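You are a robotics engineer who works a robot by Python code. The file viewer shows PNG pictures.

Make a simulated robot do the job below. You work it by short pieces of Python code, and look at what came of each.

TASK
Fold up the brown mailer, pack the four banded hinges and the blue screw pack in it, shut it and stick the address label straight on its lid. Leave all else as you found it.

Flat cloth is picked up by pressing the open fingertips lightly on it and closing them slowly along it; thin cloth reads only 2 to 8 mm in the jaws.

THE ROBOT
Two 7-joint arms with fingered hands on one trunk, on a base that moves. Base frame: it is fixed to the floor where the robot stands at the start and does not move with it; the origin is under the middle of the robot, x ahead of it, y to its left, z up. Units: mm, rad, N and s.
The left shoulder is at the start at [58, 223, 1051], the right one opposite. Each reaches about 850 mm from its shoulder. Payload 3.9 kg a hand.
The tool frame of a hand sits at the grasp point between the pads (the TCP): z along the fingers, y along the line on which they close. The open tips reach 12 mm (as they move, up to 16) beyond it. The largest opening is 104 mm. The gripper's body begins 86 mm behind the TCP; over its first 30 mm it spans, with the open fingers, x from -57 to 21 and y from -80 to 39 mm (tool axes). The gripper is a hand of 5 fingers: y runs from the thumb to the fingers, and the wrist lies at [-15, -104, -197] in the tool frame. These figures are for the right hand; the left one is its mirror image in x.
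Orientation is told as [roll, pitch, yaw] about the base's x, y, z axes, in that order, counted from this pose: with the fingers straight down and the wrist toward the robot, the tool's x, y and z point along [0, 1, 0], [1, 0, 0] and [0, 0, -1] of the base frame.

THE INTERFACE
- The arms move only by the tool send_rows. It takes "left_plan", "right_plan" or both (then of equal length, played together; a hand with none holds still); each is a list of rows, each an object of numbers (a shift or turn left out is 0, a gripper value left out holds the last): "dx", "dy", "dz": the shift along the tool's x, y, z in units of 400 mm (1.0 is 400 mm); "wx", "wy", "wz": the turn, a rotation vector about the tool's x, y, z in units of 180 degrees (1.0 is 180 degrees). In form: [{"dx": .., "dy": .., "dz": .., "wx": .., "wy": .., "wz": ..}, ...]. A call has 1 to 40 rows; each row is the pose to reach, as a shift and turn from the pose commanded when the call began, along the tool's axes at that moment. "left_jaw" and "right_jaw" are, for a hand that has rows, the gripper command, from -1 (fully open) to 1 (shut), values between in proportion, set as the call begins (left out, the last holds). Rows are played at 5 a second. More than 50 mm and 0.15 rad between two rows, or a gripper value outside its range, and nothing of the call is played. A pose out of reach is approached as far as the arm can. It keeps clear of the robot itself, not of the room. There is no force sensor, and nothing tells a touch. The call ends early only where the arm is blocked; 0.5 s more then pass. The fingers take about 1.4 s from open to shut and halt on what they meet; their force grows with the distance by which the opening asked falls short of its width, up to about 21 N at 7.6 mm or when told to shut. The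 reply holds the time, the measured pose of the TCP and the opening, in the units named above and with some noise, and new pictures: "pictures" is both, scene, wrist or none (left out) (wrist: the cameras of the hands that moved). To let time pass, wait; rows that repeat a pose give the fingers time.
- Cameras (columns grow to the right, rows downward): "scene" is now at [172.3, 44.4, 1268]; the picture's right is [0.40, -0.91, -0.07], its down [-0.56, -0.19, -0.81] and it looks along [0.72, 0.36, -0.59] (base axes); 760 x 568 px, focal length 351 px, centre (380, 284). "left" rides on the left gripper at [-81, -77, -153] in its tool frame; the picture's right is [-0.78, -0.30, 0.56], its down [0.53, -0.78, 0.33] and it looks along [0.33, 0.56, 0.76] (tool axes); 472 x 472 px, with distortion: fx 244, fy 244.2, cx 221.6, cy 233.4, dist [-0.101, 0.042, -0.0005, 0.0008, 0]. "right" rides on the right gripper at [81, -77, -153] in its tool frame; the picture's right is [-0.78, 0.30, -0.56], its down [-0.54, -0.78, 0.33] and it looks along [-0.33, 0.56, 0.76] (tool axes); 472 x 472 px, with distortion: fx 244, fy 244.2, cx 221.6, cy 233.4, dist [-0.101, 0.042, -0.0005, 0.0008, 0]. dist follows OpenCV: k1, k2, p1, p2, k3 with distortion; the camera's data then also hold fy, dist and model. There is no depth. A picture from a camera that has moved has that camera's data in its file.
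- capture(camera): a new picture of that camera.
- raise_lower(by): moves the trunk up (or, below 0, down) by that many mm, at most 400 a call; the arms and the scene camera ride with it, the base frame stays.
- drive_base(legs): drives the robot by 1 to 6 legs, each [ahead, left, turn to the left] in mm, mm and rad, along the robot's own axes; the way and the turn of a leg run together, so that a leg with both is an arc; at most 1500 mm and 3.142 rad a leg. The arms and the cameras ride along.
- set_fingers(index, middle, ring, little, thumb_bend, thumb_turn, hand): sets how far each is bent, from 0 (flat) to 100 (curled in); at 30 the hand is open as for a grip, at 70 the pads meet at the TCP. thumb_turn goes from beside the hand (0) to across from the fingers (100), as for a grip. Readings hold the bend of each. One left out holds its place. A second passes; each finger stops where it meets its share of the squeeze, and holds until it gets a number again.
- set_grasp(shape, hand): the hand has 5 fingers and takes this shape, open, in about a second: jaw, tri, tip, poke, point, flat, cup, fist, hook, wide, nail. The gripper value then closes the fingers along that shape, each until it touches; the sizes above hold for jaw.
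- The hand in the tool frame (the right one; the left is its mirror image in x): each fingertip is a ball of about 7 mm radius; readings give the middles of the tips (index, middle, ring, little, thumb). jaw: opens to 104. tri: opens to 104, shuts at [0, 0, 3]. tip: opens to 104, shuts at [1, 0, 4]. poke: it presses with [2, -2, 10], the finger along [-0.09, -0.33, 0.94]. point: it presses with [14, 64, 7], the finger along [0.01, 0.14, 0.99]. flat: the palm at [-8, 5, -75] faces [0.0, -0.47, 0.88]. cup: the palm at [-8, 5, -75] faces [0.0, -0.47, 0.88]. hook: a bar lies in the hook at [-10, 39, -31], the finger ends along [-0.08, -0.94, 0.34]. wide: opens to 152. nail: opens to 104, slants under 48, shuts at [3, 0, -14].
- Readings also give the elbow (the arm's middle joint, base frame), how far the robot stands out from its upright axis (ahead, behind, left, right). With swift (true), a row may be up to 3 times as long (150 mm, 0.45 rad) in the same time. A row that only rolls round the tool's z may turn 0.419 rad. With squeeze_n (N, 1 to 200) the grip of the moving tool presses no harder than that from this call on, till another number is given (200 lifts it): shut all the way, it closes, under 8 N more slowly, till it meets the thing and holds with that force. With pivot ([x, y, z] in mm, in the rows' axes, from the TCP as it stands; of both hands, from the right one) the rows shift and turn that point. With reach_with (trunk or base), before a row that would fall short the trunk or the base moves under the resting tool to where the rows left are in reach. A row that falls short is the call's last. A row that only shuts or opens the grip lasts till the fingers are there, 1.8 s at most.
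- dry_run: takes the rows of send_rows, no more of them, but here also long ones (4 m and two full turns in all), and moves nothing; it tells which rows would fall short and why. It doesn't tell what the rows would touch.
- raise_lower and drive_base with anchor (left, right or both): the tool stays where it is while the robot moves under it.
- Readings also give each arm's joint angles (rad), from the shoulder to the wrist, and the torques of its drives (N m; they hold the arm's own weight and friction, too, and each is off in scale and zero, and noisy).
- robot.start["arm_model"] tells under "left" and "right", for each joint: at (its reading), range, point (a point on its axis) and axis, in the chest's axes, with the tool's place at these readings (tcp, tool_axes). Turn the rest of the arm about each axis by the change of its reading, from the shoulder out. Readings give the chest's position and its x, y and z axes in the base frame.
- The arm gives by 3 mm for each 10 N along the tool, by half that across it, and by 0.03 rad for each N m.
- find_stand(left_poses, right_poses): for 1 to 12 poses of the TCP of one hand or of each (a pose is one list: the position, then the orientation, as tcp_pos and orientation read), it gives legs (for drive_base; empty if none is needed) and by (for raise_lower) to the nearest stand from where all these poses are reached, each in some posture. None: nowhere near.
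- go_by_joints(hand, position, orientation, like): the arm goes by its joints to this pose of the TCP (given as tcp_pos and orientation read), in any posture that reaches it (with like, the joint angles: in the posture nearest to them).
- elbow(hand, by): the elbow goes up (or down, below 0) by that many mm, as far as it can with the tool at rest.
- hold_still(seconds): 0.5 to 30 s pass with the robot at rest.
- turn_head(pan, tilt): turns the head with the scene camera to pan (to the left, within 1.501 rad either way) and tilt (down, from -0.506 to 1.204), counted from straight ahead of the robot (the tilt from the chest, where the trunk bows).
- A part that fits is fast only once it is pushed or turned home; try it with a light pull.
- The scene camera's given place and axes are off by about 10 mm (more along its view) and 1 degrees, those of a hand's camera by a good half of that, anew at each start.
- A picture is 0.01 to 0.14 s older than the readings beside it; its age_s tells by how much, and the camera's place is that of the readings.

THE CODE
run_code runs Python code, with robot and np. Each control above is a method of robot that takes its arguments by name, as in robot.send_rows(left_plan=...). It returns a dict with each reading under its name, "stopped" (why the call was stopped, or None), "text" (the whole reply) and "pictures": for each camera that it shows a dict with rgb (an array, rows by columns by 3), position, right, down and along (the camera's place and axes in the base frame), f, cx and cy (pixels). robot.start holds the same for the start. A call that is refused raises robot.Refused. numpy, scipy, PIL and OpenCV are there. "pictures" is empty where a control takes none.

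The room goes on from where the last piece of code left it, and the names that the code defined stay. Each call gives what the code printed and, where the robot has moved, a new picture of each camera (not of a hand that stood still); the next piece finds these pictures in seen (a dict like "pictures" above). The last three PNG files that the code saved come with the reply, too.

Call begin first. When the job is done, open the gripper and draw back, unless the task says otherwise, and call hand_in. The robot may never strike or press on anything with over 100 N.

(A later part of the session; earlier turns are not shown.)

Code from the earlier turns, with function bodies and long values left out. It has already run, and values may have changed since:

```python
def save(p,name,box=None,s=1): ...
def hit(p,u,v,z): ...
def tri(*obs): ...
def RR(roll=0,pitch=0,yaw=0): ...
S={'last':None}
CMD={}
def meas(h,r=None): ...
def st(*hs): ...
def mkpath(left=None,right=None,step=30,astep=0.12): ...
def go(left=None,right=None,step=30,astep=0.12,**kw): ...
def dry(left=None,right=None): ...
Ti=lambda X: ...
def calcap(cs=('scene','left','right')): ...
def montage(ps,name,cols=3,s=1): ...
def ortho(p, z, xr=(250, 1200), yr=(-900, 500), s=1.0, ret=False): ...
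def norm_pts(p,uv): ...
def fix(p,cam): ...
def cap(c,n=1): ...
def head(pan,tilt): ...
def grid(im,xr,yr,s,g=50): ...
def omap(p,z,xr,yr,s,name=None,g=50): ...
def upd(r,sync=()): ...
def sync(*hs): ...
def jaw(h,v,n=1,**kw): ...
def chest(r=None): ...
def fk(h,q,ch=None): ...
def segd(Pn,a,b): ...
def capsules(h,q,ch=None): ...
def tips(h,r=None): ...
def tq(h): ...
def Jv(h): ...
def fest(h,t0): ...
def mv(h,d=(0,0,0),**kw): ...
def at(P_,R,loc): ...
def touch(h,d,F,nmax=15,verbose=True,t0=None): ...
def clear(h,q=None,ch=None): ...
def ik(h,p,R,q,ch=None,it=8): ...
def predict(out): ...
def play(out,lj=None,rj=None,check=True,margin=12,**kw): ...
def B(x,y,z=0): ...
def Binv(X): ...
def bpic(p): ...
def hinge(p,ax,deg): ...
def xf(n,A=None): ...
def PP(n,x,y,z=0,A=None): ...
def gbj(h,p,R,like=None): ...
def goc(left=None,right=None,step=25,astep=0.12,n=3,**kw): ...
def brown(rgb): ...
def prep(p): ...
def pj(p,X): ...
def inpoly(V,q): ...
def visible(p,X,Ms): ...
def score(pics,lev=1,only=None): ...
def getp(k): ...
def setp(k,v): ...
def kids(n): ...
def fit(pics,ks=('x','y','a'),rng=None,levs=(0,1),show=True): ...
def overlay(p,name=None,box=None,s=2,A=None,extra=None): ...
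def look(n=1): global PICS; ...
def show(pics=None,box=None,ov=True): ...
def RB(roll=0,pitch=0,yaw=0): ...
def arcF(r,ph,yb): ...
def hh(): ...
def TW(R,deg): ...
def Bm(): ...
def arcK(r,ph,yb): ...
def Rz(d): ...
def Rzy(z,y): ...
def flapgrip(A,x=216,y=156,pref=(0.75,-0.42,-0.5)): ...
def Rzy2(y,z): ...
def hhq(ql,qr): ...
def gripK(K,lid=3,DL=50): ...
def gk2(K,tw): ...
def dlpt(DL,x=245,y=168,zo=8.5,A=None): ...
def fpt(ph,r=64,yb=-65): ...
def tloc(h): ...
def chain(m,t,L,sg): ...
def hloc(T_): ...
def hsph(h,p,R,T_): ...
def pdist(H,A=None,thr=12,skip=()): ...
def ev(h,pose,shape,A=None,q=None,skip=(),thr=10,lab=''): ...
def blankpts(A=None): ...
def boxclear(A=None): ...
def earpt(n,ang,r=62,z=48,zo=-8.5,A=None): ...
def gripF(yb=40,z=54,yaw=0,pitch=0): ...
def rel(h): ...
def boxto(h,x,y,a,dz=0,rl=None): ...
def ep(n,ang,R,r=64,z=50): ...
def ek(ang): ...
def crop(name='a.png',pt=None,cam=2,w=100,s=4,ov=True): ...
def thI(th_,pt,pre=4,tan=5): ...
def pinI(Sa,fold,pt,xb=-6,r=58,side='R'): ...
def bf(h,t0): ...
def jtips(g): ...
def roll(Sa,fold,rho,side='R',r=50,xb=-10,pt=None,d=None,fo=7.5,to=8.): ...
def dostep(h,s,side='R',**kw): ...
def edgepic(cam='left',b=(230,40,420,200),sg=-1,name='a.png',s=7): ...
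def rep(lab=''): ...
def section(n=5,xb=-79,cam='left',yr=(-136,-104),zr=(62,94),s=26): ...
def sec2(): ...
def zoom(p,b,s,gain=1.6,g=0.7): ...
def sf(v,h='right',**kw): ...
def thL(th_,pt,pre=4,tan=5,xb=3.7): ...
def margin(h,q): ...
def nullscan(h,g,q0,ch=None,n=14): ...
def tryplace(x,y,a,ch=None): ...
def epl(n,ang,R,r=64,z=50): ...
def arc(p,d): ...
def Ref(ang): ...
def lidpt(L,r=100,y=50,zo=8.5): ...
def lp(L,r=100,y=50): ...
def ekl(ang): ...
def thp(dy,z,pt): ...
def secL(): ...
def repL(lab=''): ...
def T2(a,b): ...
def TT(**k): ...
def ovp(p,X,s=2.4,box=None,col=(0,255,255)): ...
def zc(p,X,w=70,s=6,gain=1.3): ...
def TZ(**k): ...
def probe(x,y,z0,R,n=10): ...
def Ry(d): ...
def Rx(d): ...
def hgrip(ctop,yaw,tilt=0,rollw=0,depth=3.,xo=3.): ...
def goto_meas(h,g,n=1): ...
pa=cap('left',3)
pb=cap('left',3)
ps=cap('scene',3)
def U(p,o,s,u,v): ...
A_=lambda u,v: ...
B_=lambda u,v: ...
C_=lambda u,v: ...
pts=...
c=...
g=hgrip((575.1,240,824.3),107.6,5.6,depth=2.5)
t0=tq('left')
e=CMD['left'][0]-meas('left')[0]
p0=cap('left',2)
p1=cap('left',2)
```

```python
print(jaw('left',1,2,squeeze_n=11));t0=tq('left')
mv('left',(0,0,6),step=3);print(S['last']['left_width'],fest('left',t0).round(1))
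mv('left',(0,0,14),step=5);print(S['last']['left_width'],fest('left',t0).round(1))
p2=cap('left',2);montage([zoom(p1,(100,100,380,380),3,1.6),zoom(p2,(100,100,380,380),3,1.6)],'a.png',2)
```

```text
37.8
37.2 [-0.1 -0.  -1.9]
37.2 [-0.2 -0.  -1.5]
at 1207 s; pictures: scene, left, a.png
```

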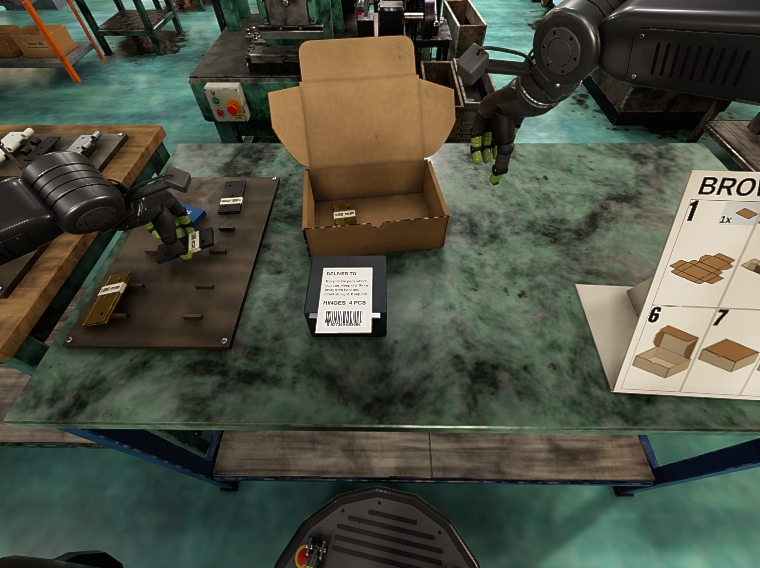

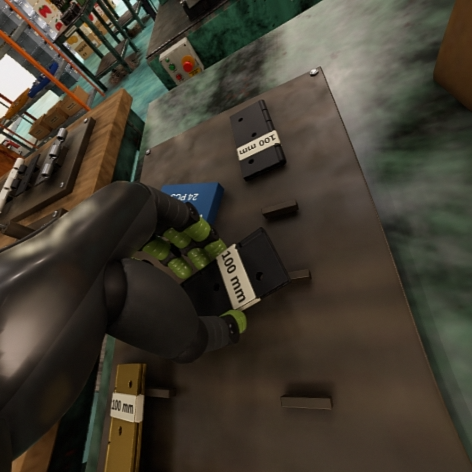

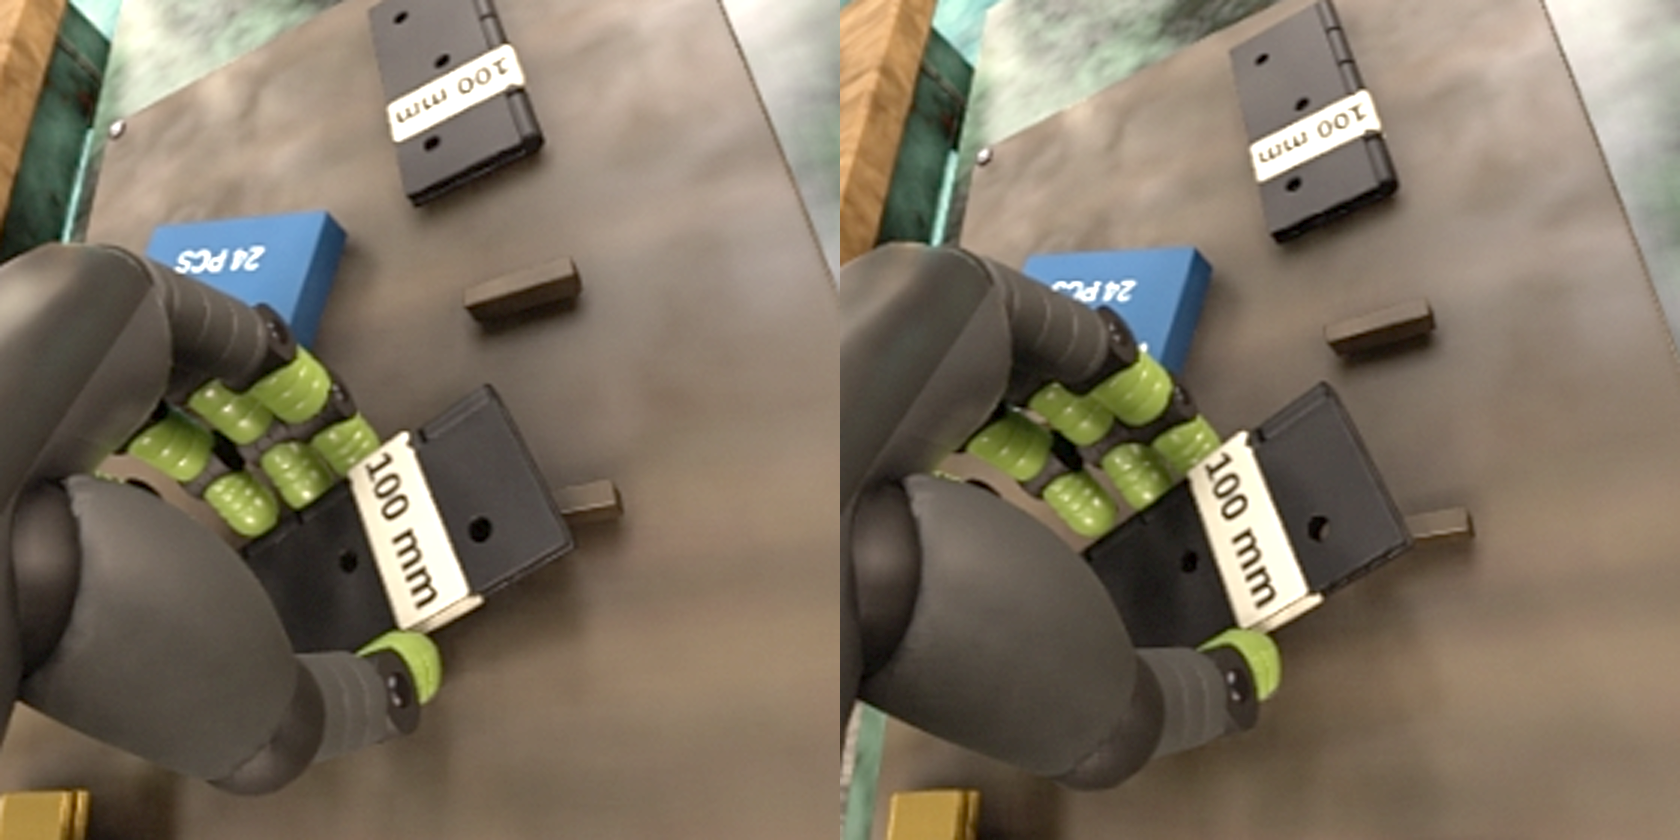

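```python
R=RB(0,0,-90)
goc(left=[(CMD['left'][0]+[0,0,30],None),((560,200,900),RR(0,0,-30)),((580,150,925),R)],step=15,astep=0.07)
print(S['last']['left_width'])
goc(left=[(B(2,40,128),R),(B(2,-12,112),R),(B(4,-12,40),R)],step=17,astep=0.05)
print(S['last']['left_width']);st('left');print(Binv(meas('left')[0]))
look(1);show()
```

```text
36.6
37.3
left: p=[ 676.7 -105.5  837.8] rpy=[ -0.1   0.3 -82.2] err=[ 1.8 -1.3 -0.6] rot=[0.3 0.1 0.3] w=37.3 elbow=[ 413.  152. 1026.]
    q [1.433, 0.37, -1.15, 0.843, 1.669, -1.227, -0.906] bend [56.0, 57.0, 57.0, 60.0, 55.0, 100.0]
  t 1226.2 base (array([ 10.801, -98.08 ]), -0.19499999999999995) chest [  18. -100. 1097.] [-214.0, 177.0]
[  5.61  -13.533  39.356]
at 1226 s; pictures: scene, left, a.png, b.png
```

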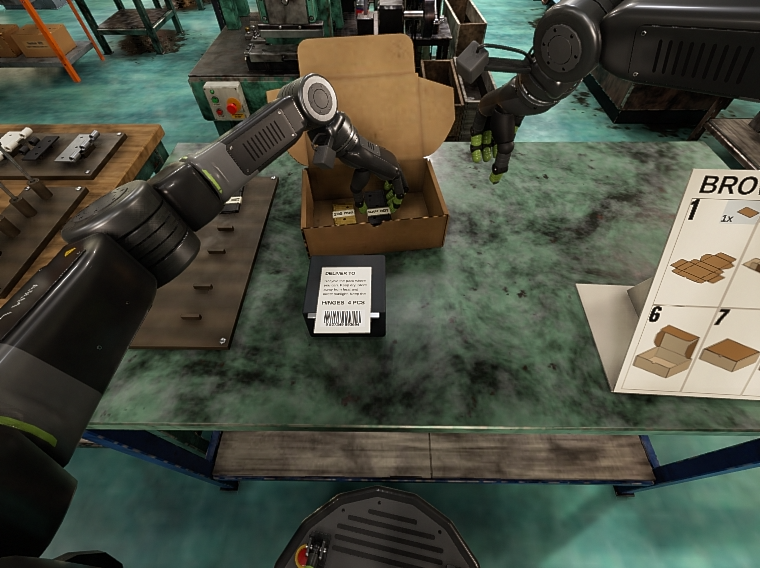

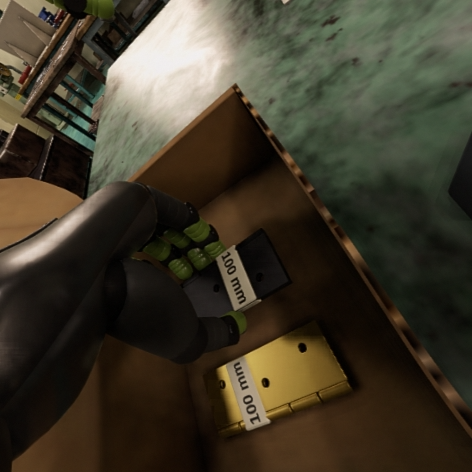

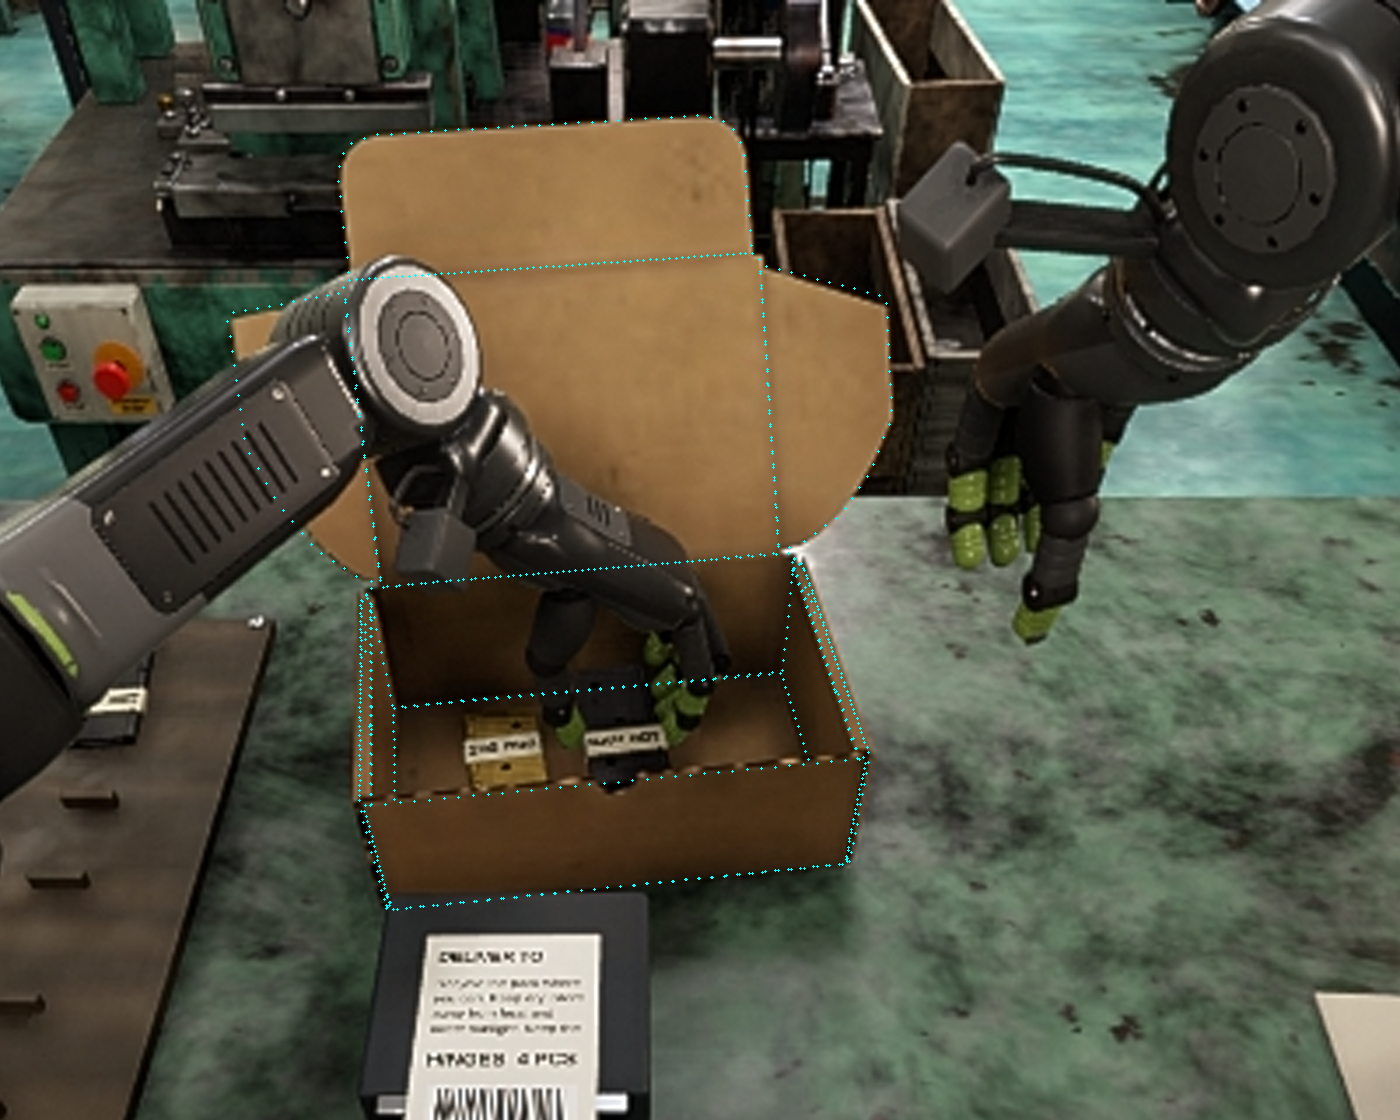

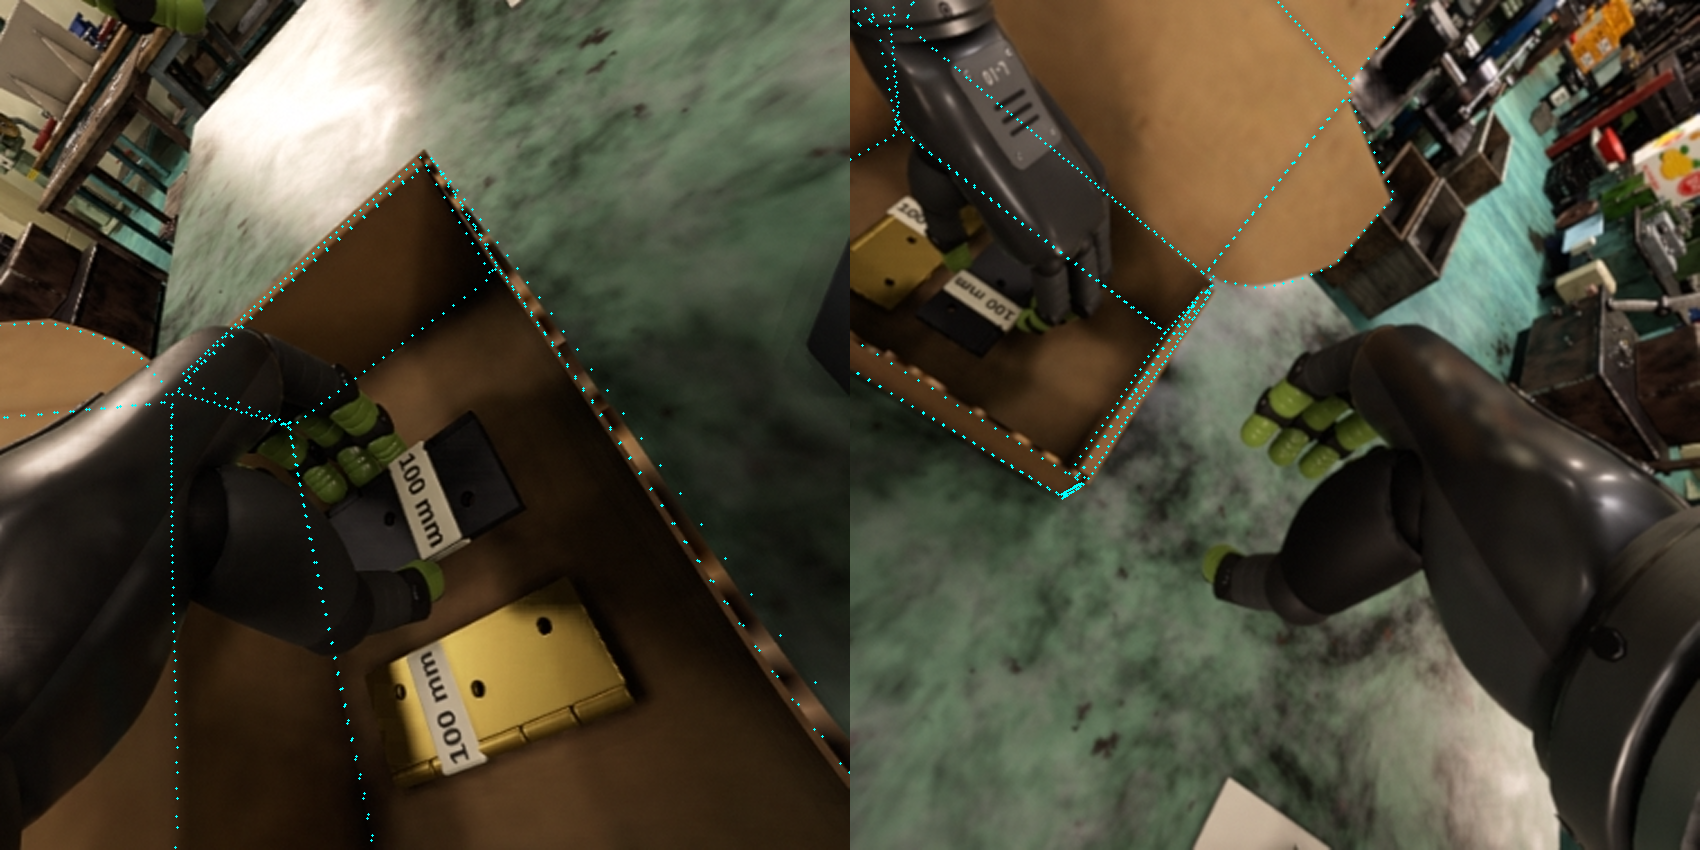

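```python
for u,v in [(570,578),(630,700),(400,785),(372,678)]: print(Binv(hit(PICS[1],u/1.8,v/1.8,810.5)).round(1))
go(left=(B(5,-14,23),R),step=8)
t=touch('left',(0,0,-1.5),1.2,7)
print(Binv(meas('left')[0]))
mv('left',(0,0,1.5),check=False)
print(jaw('left',-0.03,3))
go(left=(B(5,-14,50),R),step=10)
p1=cap('left',2)
goc(left=[(B(0,-5,125),R),(B(-10,60,130),R),((600,130,935),R),((500,250,930),R)],step=25)
save(zoom(p1,(60,60,420,420),2.5,1.5),'a.png');print(S['last']['left_width'])
g=hgrip((470,341,824),2,0,0)
q=ev('left',(g[0]+[0,0,60],g[1]),jtips(-0.1));q=ev('left',g,jtips(-0.1),q=q)
dry(left=[(g[0]+[0,0,70],g[1]),g])
```

```text
[-41.5  32.1  12.1]
[-41.4  72.3  12.1]
[52.8 76.6 12.1]
[53.7 37.4 12.1]
  [ 676.172 -106.058  819.944] [816.7 817.4 820.1 833.  818.4] [-0.1 -0.2 -0.5]
  [ 676.172 -106.058  818.444] [815.8 816.5 819.2 832.1 817.5] [-0.3  1.   0.7]
  [ 676.172 -106.058  816.944] [812.8 813.5 816.2 829.1 814.5] [-0.4  0.3  0.6]
  [ 676.172 -106.058  815.444] [812.1 812.8 815.6 828.5 813.8] [-0.3  0.2  0.7]
  [ 676.172 -106.058  813.944] [812.  812.7 815.5 828.4 813.7] [-0.6  0.3  1.8]
[  6.006 -13.853  17.656]
54.0
54.1
 left [467. 341. 885.] e0.000 [ 1.1  1.6 -1.   1.4  2.2 -1.5 -1.6] [593 308  65] {}
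 left [467. 341. 825.] e0.000 [ 1.   1.6 -1.1  1.4  2.3 -1.4 -1.7] [593 299  38] {}
every row is in reach
left fingertips at the last pose, as now bent (base frame): [[132.0, 538.0, 822.0], [144.0, 550.0, 822.0], [157.0, 562.0, 826.0], [168.0, 571.0, 838.0], [87.0, 591.0, 823.0]]
at 1241 s; pictures: scene, left, a.png
```

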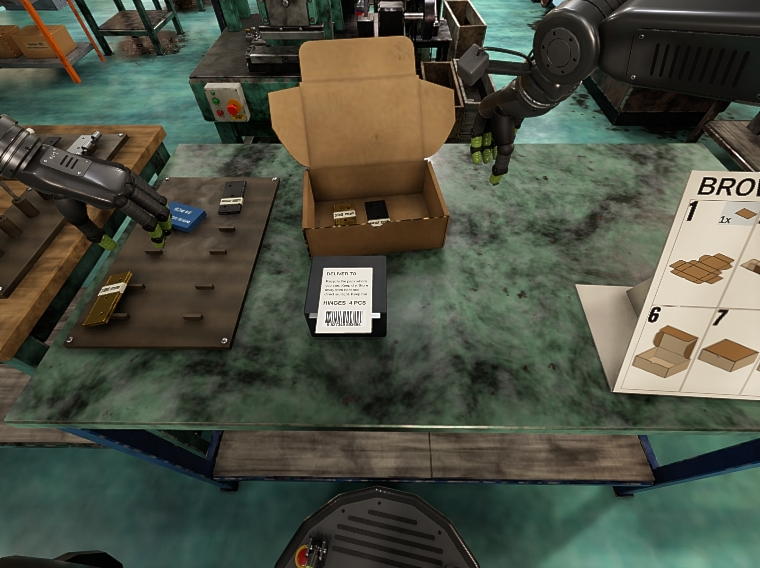

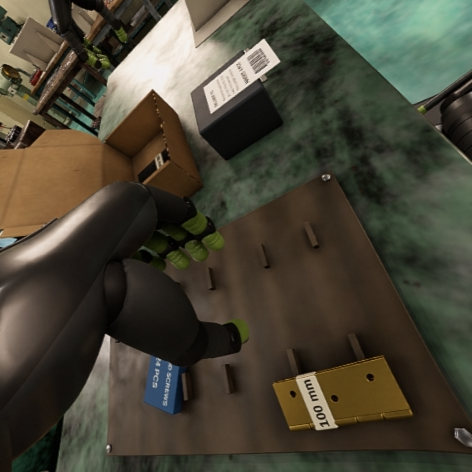

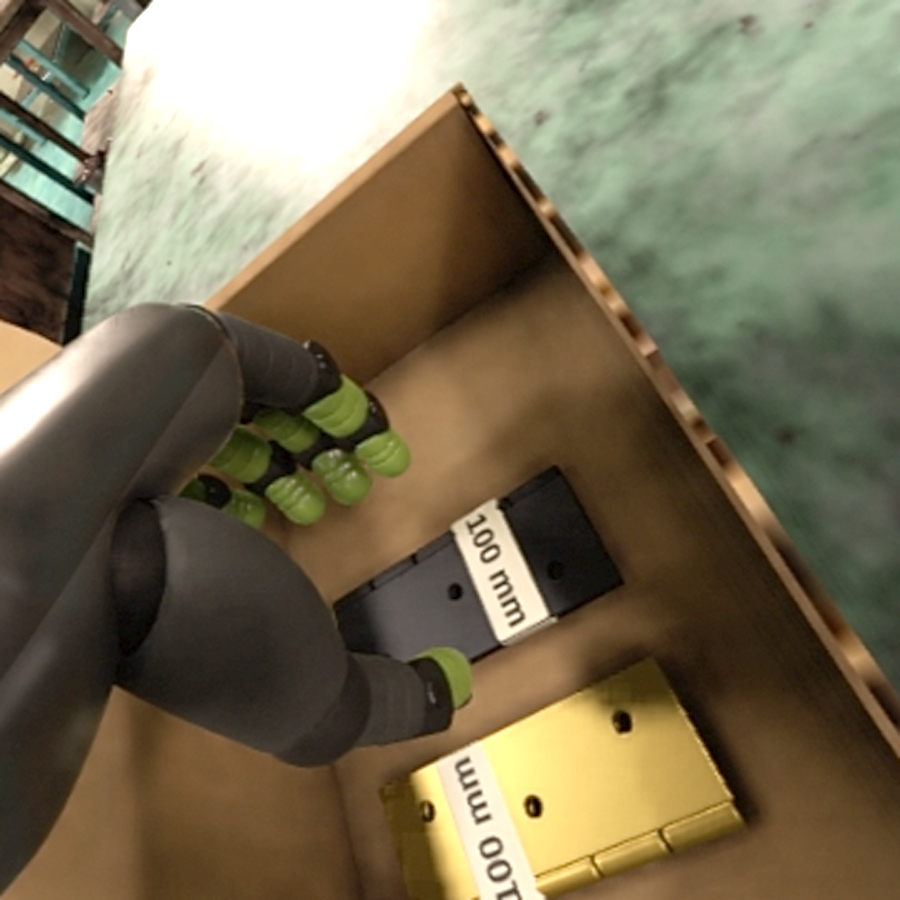

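```python
goc(left=[((505,255,875),RR(0,0,-90))],step=25);pa=cap('left',3)
goc(left=[((480,300,880),RR(0,0,-88)),((470,338,868),g[1])],step=25);pb=cap('left',3);ps=cap('scene',3)
c=(473,341,824)
montage([zc(pa,c,100,4,1.3),zc(pb,c,100,4,1.3)],'a.png',2);save(zc(ps,c,45,9,1.6),'b.png');st('left')
```

```text
origin (np.int64(232), np.int64(295)) scale 4
origin (np.int64(144), np.int64(197)) scale 4
origin (np.int64(62), np.int64(251)) scale 9
left: p=[470.9 337.6 867.6] rpy=[ -0.3  -0.1 -88.2] err=[ 0.9 -0.4 -0.4] rot=[-0.1  0.3 -0.2] w=54.1 elbow=[ 179.  430. 1088.]
    q [1.037, 1.562, -1.004, 1.4, 2.227, -1.475, -1.569] bend [49.0, 50.0, 49.0, 49.0, 51.0, 100.0]
  t 1244.2 base (array([ 10.801, -98.08 ]), -0.19499999999999995) chest [  17.  -97. 1098.] [-214.0, 177.0]
at 1244 s; pictures: scene, left, a.png, b.png
```

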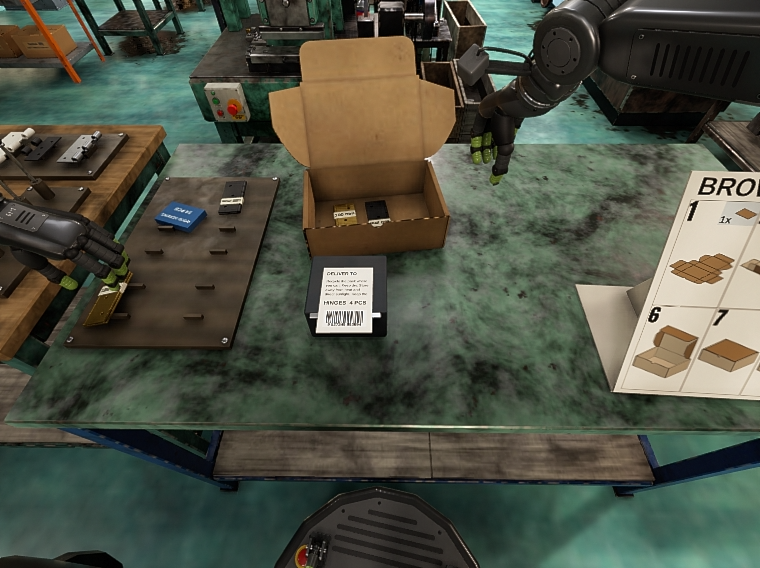

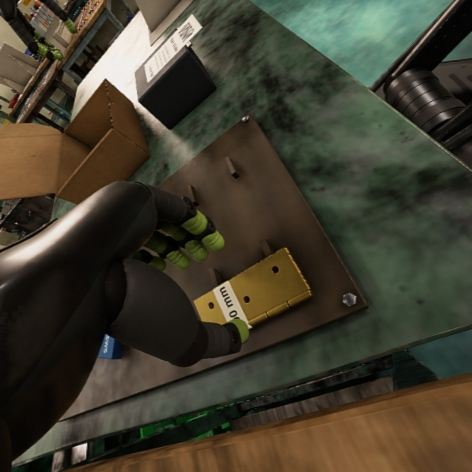

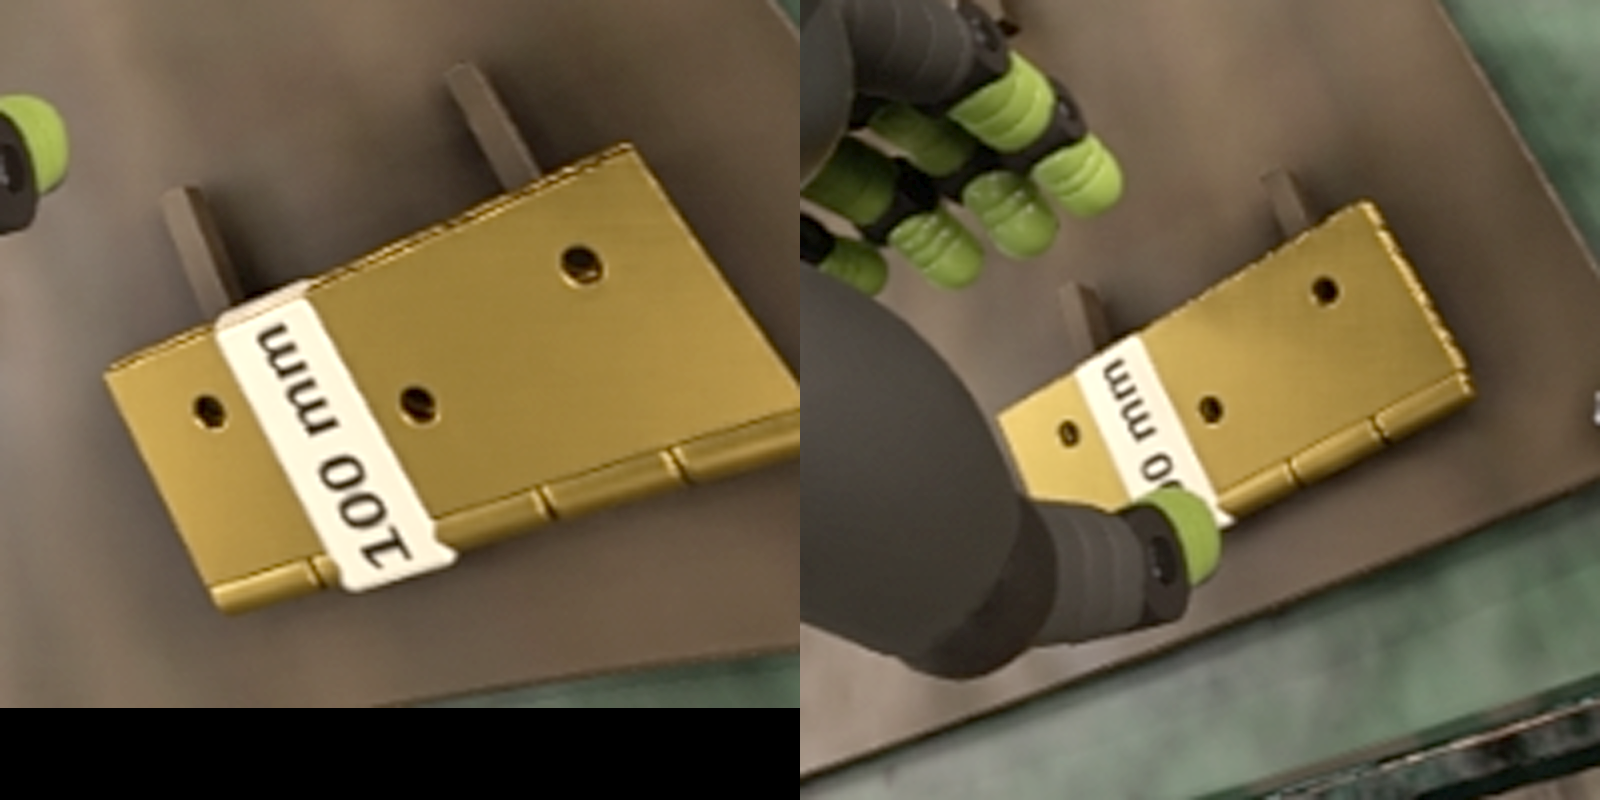

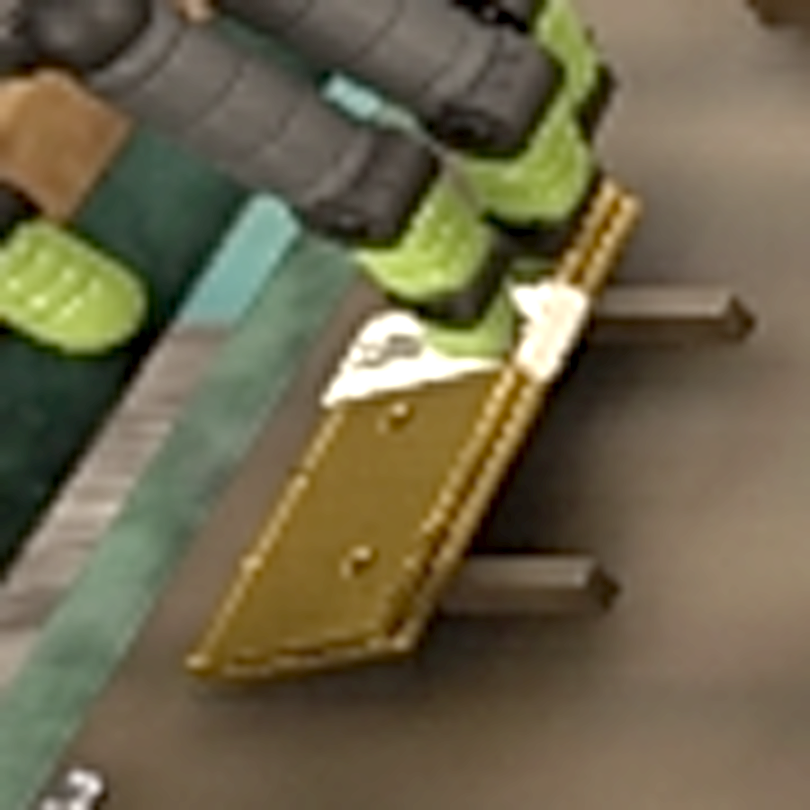

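```python
A_=lambda u,v:U(pa,(232,295),4,u,v);B_=lambda u,v:U(pb,(144,197),4,u-800,v);C_=lambda u,v:U(ps,(62,251),9,u,v)
pts={'h1':[(582,266),(1325,291),(358,561)],'h2':[(418,404),(1211,409),(397,415)],'h3':[(209,411),(1069,434),None],'c_near':[(630,150),(1366,202),(388,625)],'c_far':[(105,378),(999,416),(612,183)],'kn1':[(672,452),(1375,421),(250,562)],'kn2':[(543,489),(1289,464),(298,481)],'rib1':[(455,66),(1270,174),(587,563)],'rib2':[(174,190),(1066,285),(727,297)]}
for k,(a,b,c) in pts.items():
    X,e=tri(A_(*a),B_(*b));print(k,X.round(1),e,end=' ')
    if c: X2,e2=tri(A_(*a),B_(*b),C_(*c));print(X2.round(1),e2)
    else: print()
```

```text
h1 [438.2 331.4 824.7] [0.9, 0.9] [438.1 331.9 827.6] [1.3, 1.0, 0.8]
h2 [471.9 342.  821.9] [0.7, 0.7] [471.3 342.4 824.8] [1.2, 0.9, 0.7]
h3 [506.7 333.4 823.7] [0.6, 0.6] 
c_near [422.8 319.1 825.7] [0.7, 0.7] [423.3 319.5 828.8] [1.4, 1.3, 1.8]
c_far [522.8 322.8 826.9] [0.3, 0.3] [522.3 323.1 828.4] [0.8, 0.5, 0.9]
kn1 [441.2 357.4 817.3] [0.9, 0.9] [441.2 357.3 821. ] [1.6, 1.2, 1.4]
kn2 [461.1 357.9 817.1] [1.1, 1.1] [460.4 358.1 820.1] [1.5, 1.1, 0.4]
rib1 [441.2 296.1 815.5] [1.3, 1.3] [441.2 297.4 820.3] [2.1, 1.6, 1.7]
rib2 [499.9 296.1 818.4] [1.0, 1.0] [499.9 296.5 820.5] [1.8, 0.9, 1.9]
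at 1244 s; pictures: none, as the robot has not moved
```

```python
g=hgrip((472.5,342,823.6),2.1,0,-7,depth=0,xo=5)
ev('left',g,jtips(-0.03))
goc(left=[(g[0]+[0,0,22],g[1])],step=12)
goto_meas('left',(g[0]+[0,0,5],g[1]));t0=tq('left');print(tips('left').round(1))
for i in range(4):
    mv('left',(0,0,-1.3),check=False);f=fest('left',t0);print(tips('left')[:,2].round(1),f.round(1))
    if f[2]>1.5: break
p0=cap('left',2);save(zoom(p0,(100,100,380,380),3,1.2),'a.png')
```

```text
left [467. 342. 827.] e0.000 [ 1.   1.5 -1.1  1.3  2.4 -1.4 -1.8] [594 309  13] {}
  low clearance left [594 309  20]
  low clearance left [594 309  16]
  low clearance left [594 309  15]
[[462.7 308.1 831.1]
 [479.6 308.9 831.3]
 [496.1 309.1 835.9]
 [511.1 310.5 846.5]
 [466.  377.2 824.4]]
  low clearance left [594 309  15]
[829.6 829.8 834.3 845.  822.9] [-0.3 -0.2 -0.5]
  low clearance left [594 309  14]
[827.7 827.9 832.4 843.1 821. ] [-0.5 -0.2 -0.3]
  low clearance left [594 309  14]
[827.6 827.8 832.4 843.  820.9] [-0.3  0.2  0.6]
  low clearance left [594 309  16]
[827.2 827.5 832.  842.7 820.7] [0.2 0.6 2.1]
at 1249 s; pictures: scene, left, a.png
```

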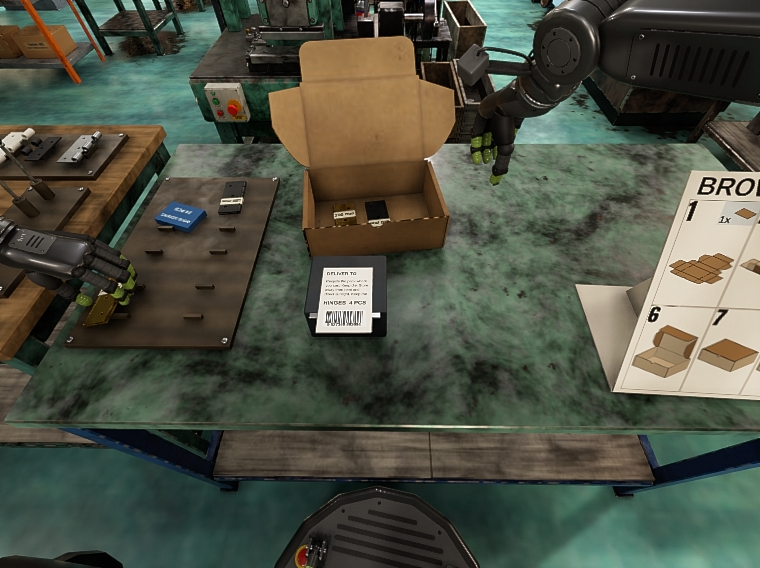

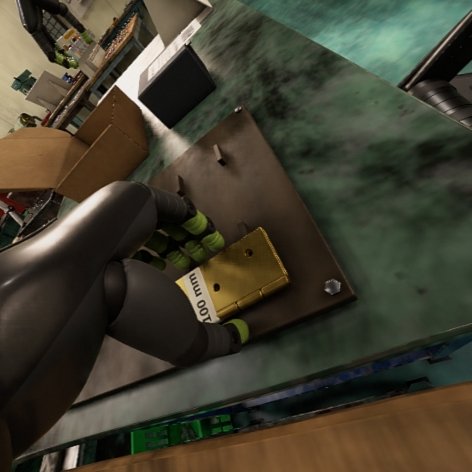

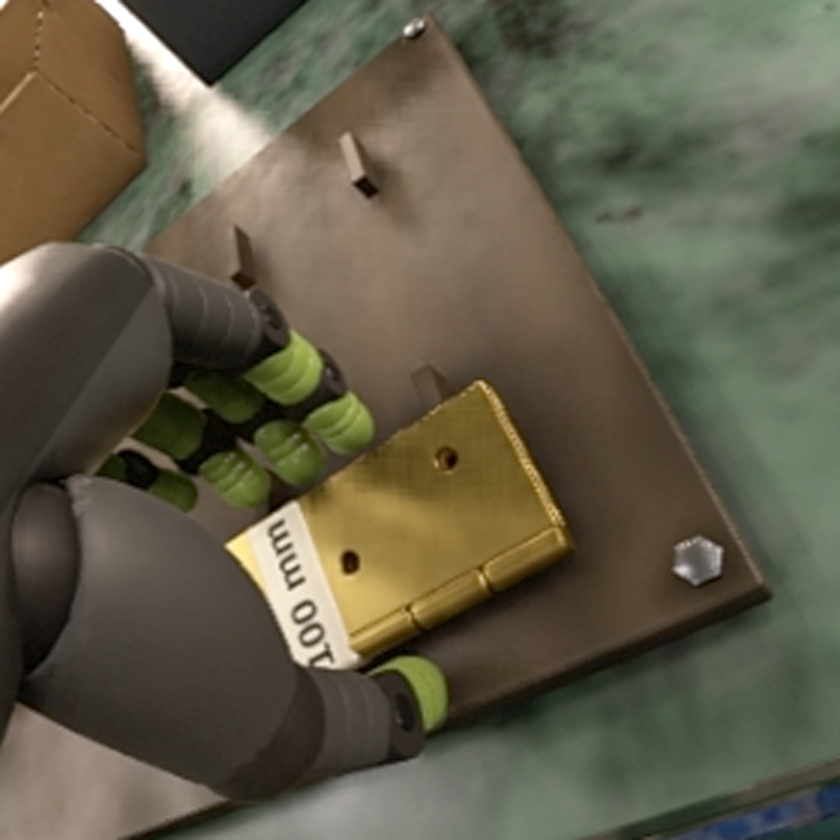

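```python
mv('left',(0,0,1.2),check=False)
w=jaw('left',1,2,squeeze_n=6);print(w,S['last']['left_fingertips'],fest('left',t0).round(1))
if w>36:
    w=jaw('left',1,2,squeeze_n=11);print(w,S['last']['left_fingertips']);t0=tq('left')
    if w>35:
        mv('left',(0,0,6),step=3);print(S['last']['left_width'],fest('left',t0).round(1))
        mv('left',(0,-3,14),step=5);print(S['last']['left_width'],fest('left',t0).round(1))
p2=cap('left',2);montage([zoom(p0,(100,100,380,380),3,1.2),zoom(p2,(100,100,380,380),3,1.2)],'a.png',2)
```

```text
low clearance left [594 309  16]
  low clearance left [594 310  15]
39.0 [[-5.5, 25.6, 3.7], [11.7, 26.7, 3.5], [28.3, 25.5, 0.0], [43.0, 22.3, -12.3], [-0.6, -28.6, 3.0]] [-0.   0.4  0.8]
  low clearance left [594 310  15]
37.1 [[-6.4, 25.1, 3.9], [10.5, 25.5, 4.0], [27.9, 26.0, -0.2], [43.3, 21.9, -12.9], [0.7, -27.8, 2.9]]
  low clearance left [593 309  17]
31.5 [-0.3  0.4 -4. ]
  low clearance left [593 307  24]
28.9 [-0.1 -0.7 -5.2]
at 1254 s; pictures: scene, left, a.png
```

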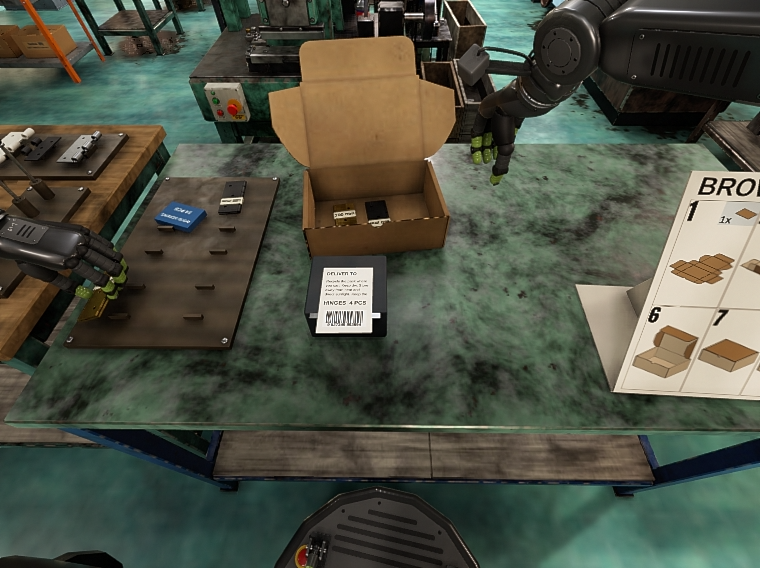

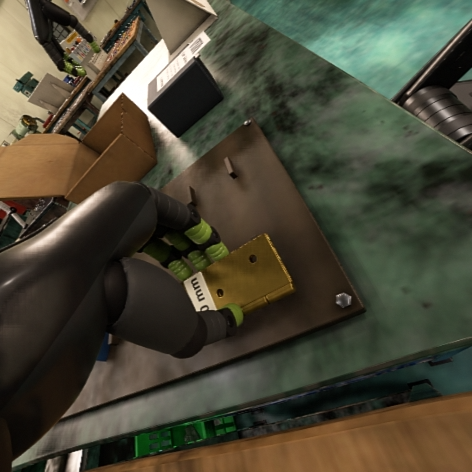

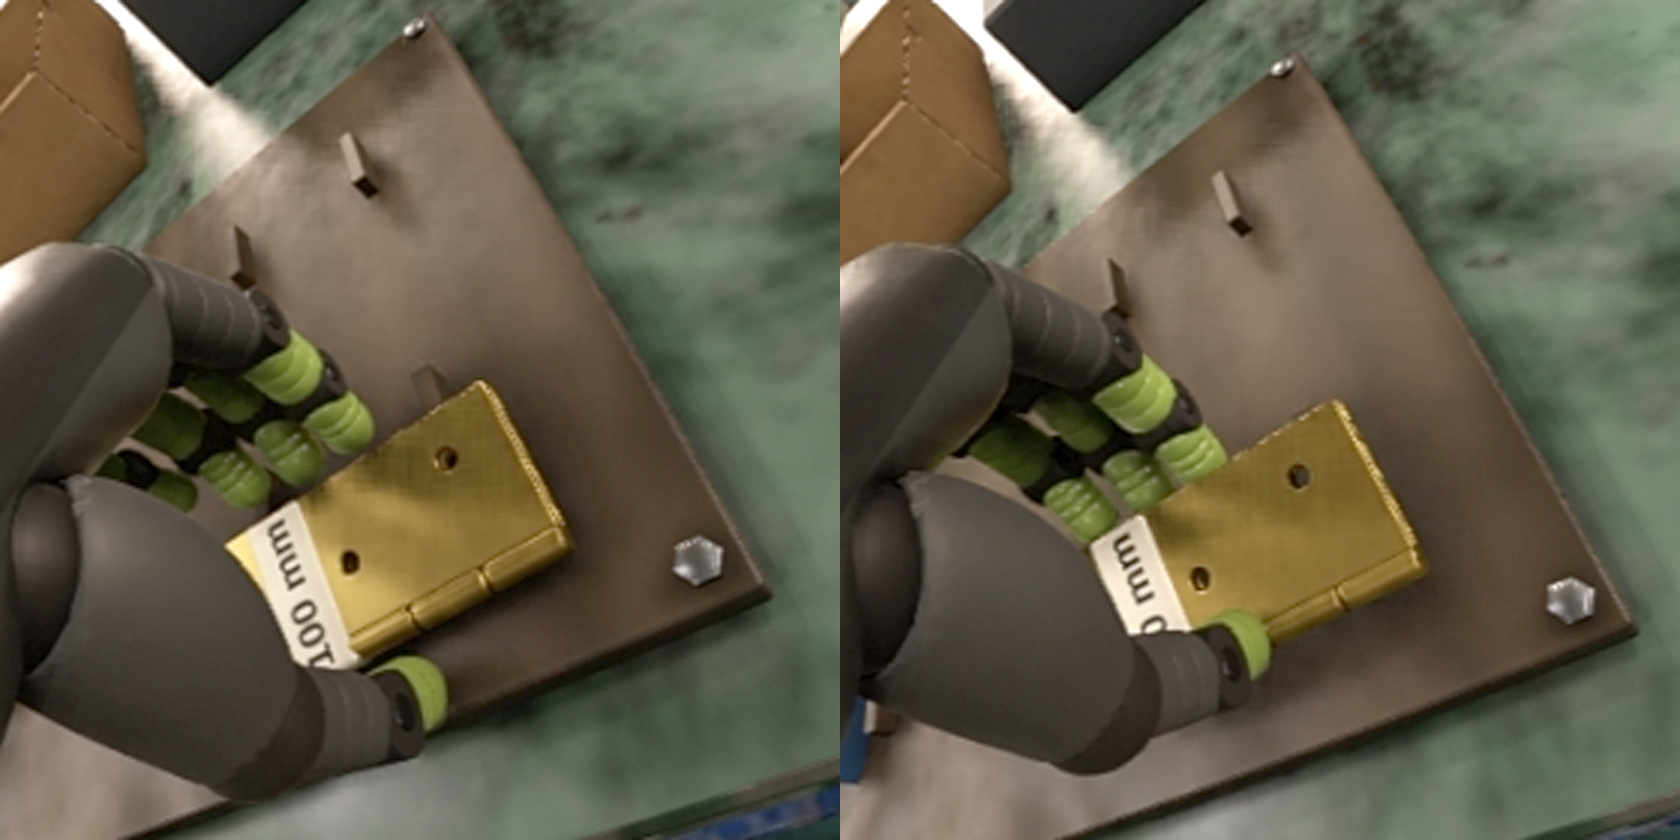

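```python
ps=cap('scene',3);save(zc(ps,(473,341,835),45,9,1.6),'b.png');upd(robot.hold_still(seconds=0.5));print(S['last']['left_width'],S['last']['left_fingertips'],tips('left').round(1))
```

```text
origin (np.int64(58), np.int64(247)) scale 9
28.7 [[-6.2, 23.1, 3.7], [10.3, 23.2, 3.9], [28.2, 23.8, 0.6], [43.3, 17.9, -12.2], [0.0, -24.1, 3.5]] [[462.8 315.5 846.2]
 [479.3 316.  845.9]
 [497.2 316.5 849.1]
 [512.  324.4 861. ]
 [467.1 362.6 840.8]]
at 1254 s; pictures: scene, b.png
```

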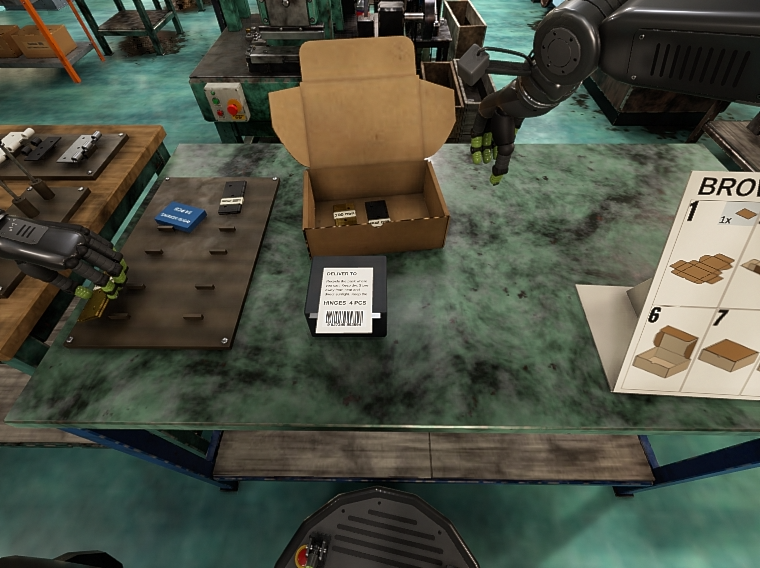

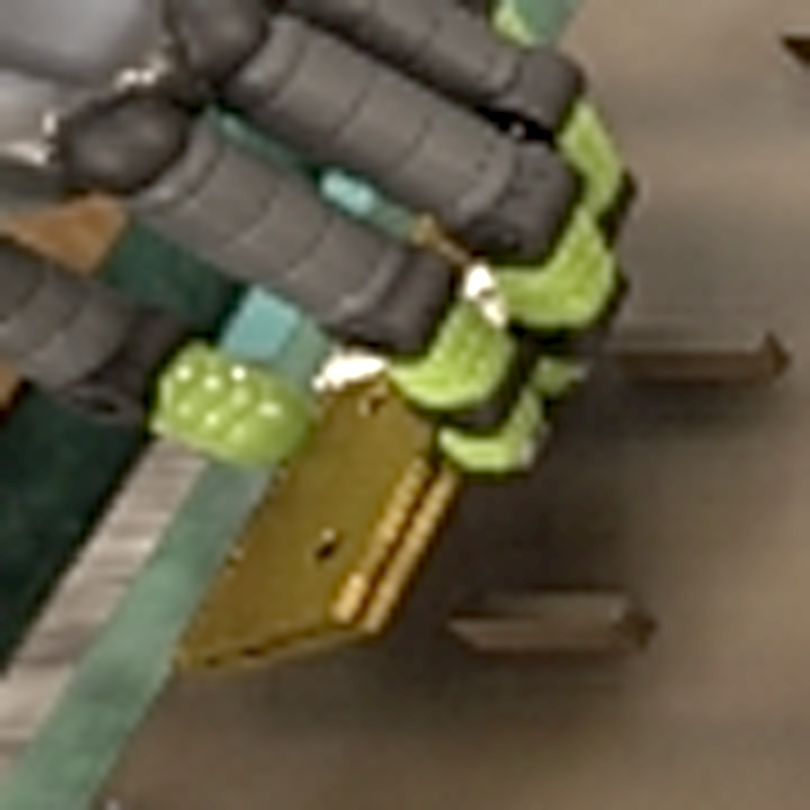

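```python
p2=cap('left',2);p,R=meas('left')
A_=lambda u,v:U(p2,(100,100),3,u-840,v);C_=lambda u,v:U(ps,(58,247),9,u,v)
HP=[]
for a,c in [((1336,402),(340,612)),((1420,562),(180,658)),((1298,476),(326,546)),((1200,579),(376,404))]:
    X,e=tri(A_(*a),C_(*c));print(X.round(1),e,(R.T@(X-p)).round(1));HP.append(R.T@(X-p))
save(zoom(p2,(100,100,380,380),3,1.2),'a.png');st('left')
```

```text
[423.3 321.6 846.4] [1.0, 1.0] [-45.4  15.5   2.8]
[423.  358.9 831.9] [1.0, 1.0] [-44.2 -23.2  12.8]
[438.3 332.9 844.1] [0.6, 0.6] [-29.9   4.6   3.7]
[471.7 342.9 840.2] [0.0, 0.0] [ 3.8 -4.5  6.4]
left: p=[468.1 339.1 847.1] rpy=[ -0.3  -6.7 -87.7] err=[ 0.1 -1.1  0.1] rot=[0.3 0.4 0.1] w=28.7 elbow=[ 181.  427. 1088.]
    q [0.97, 1.553, -1.04, 1.318, 2.372, -1.452, -1.702] bend [58.0, 57.0, 58.0, 63.0, 59.0, 100.0]
  t 1254.1 base (array([ 10.801, -98.08 ]), -0.19499999999999995) chest [  17.  -98. 1098.] [-214.0, 177.0]
at 1254 s; pictures: a.png
```

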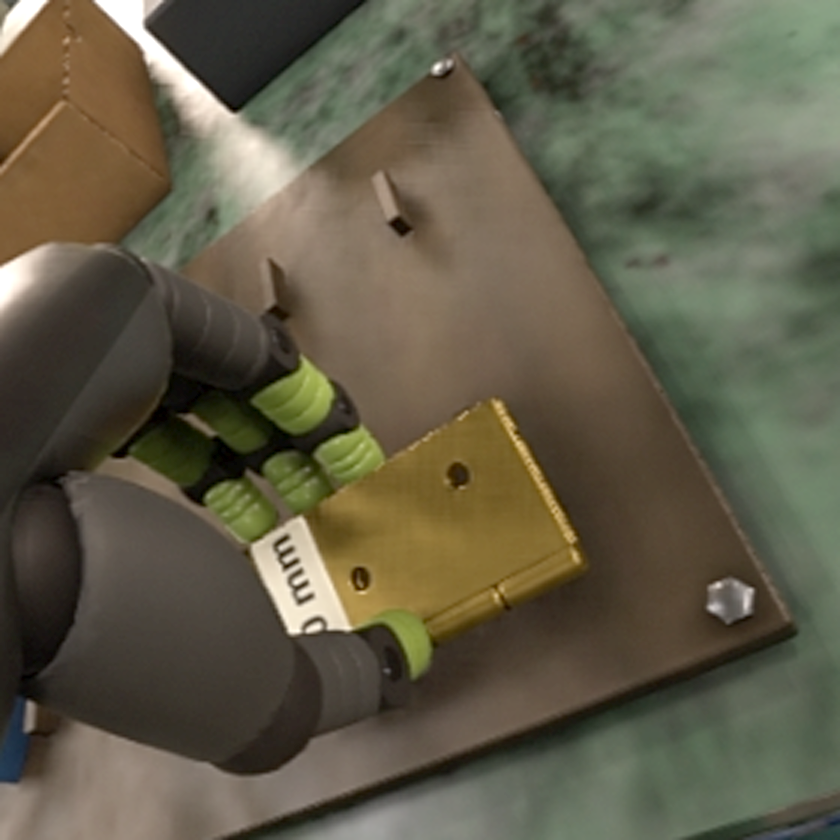

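```python
loc=HP[3];R1=Rz(2)@Rx(13)@RR(0,0,-90)
ev('left',at((471.5,311,829),R1,loc),jtips(0.4))
goc(left=[at((471.5,325,841),Rz(2)@Rx(3)@RR(0,0,-90),loc),at((471.5,311,838),R1,loc)],step=5,astep=0.03)
print(S['last']['left_width'])
p2=cap('left',2);ps=cap('scene',2);save(zoom(p2,(100,100,380,380),3,1.2),'a.png');save(zc(ps,(473,311,835),45,9,1.6),'b.png');st('left')
```

```text
left [468. 305. 834.] e0.000 [ 1.   1.5 -1.   1.6  1.9 -1.3 -1.3] [593 245  45] {}
30.0
origin (np.int64(76), np.int64(247)) scale 9
left: p=[469.3 304.7 845.2] rpy=[ -0.2  12.9 -87.8] err=[ 1.4 -0.4  2. ] rot=[-0.1  0.2  0.2] w=30.0 elbow=[ 187.  427. 1088.]
    q [1.018, 1.536, -0.983, 1.639, 1.948, -1.372, -1.299] bend [58.0, 57.0, 58.0, 63.0, 58.0, 100.0]
  t 1258.0 base (array([ 10.801, -98.08 ]), -0.19499999999999995) chest [  17.  -99. 1098.] [-214.0, 177.0]
at 1258 s; pictures: scene, left, a.png, b.png
```

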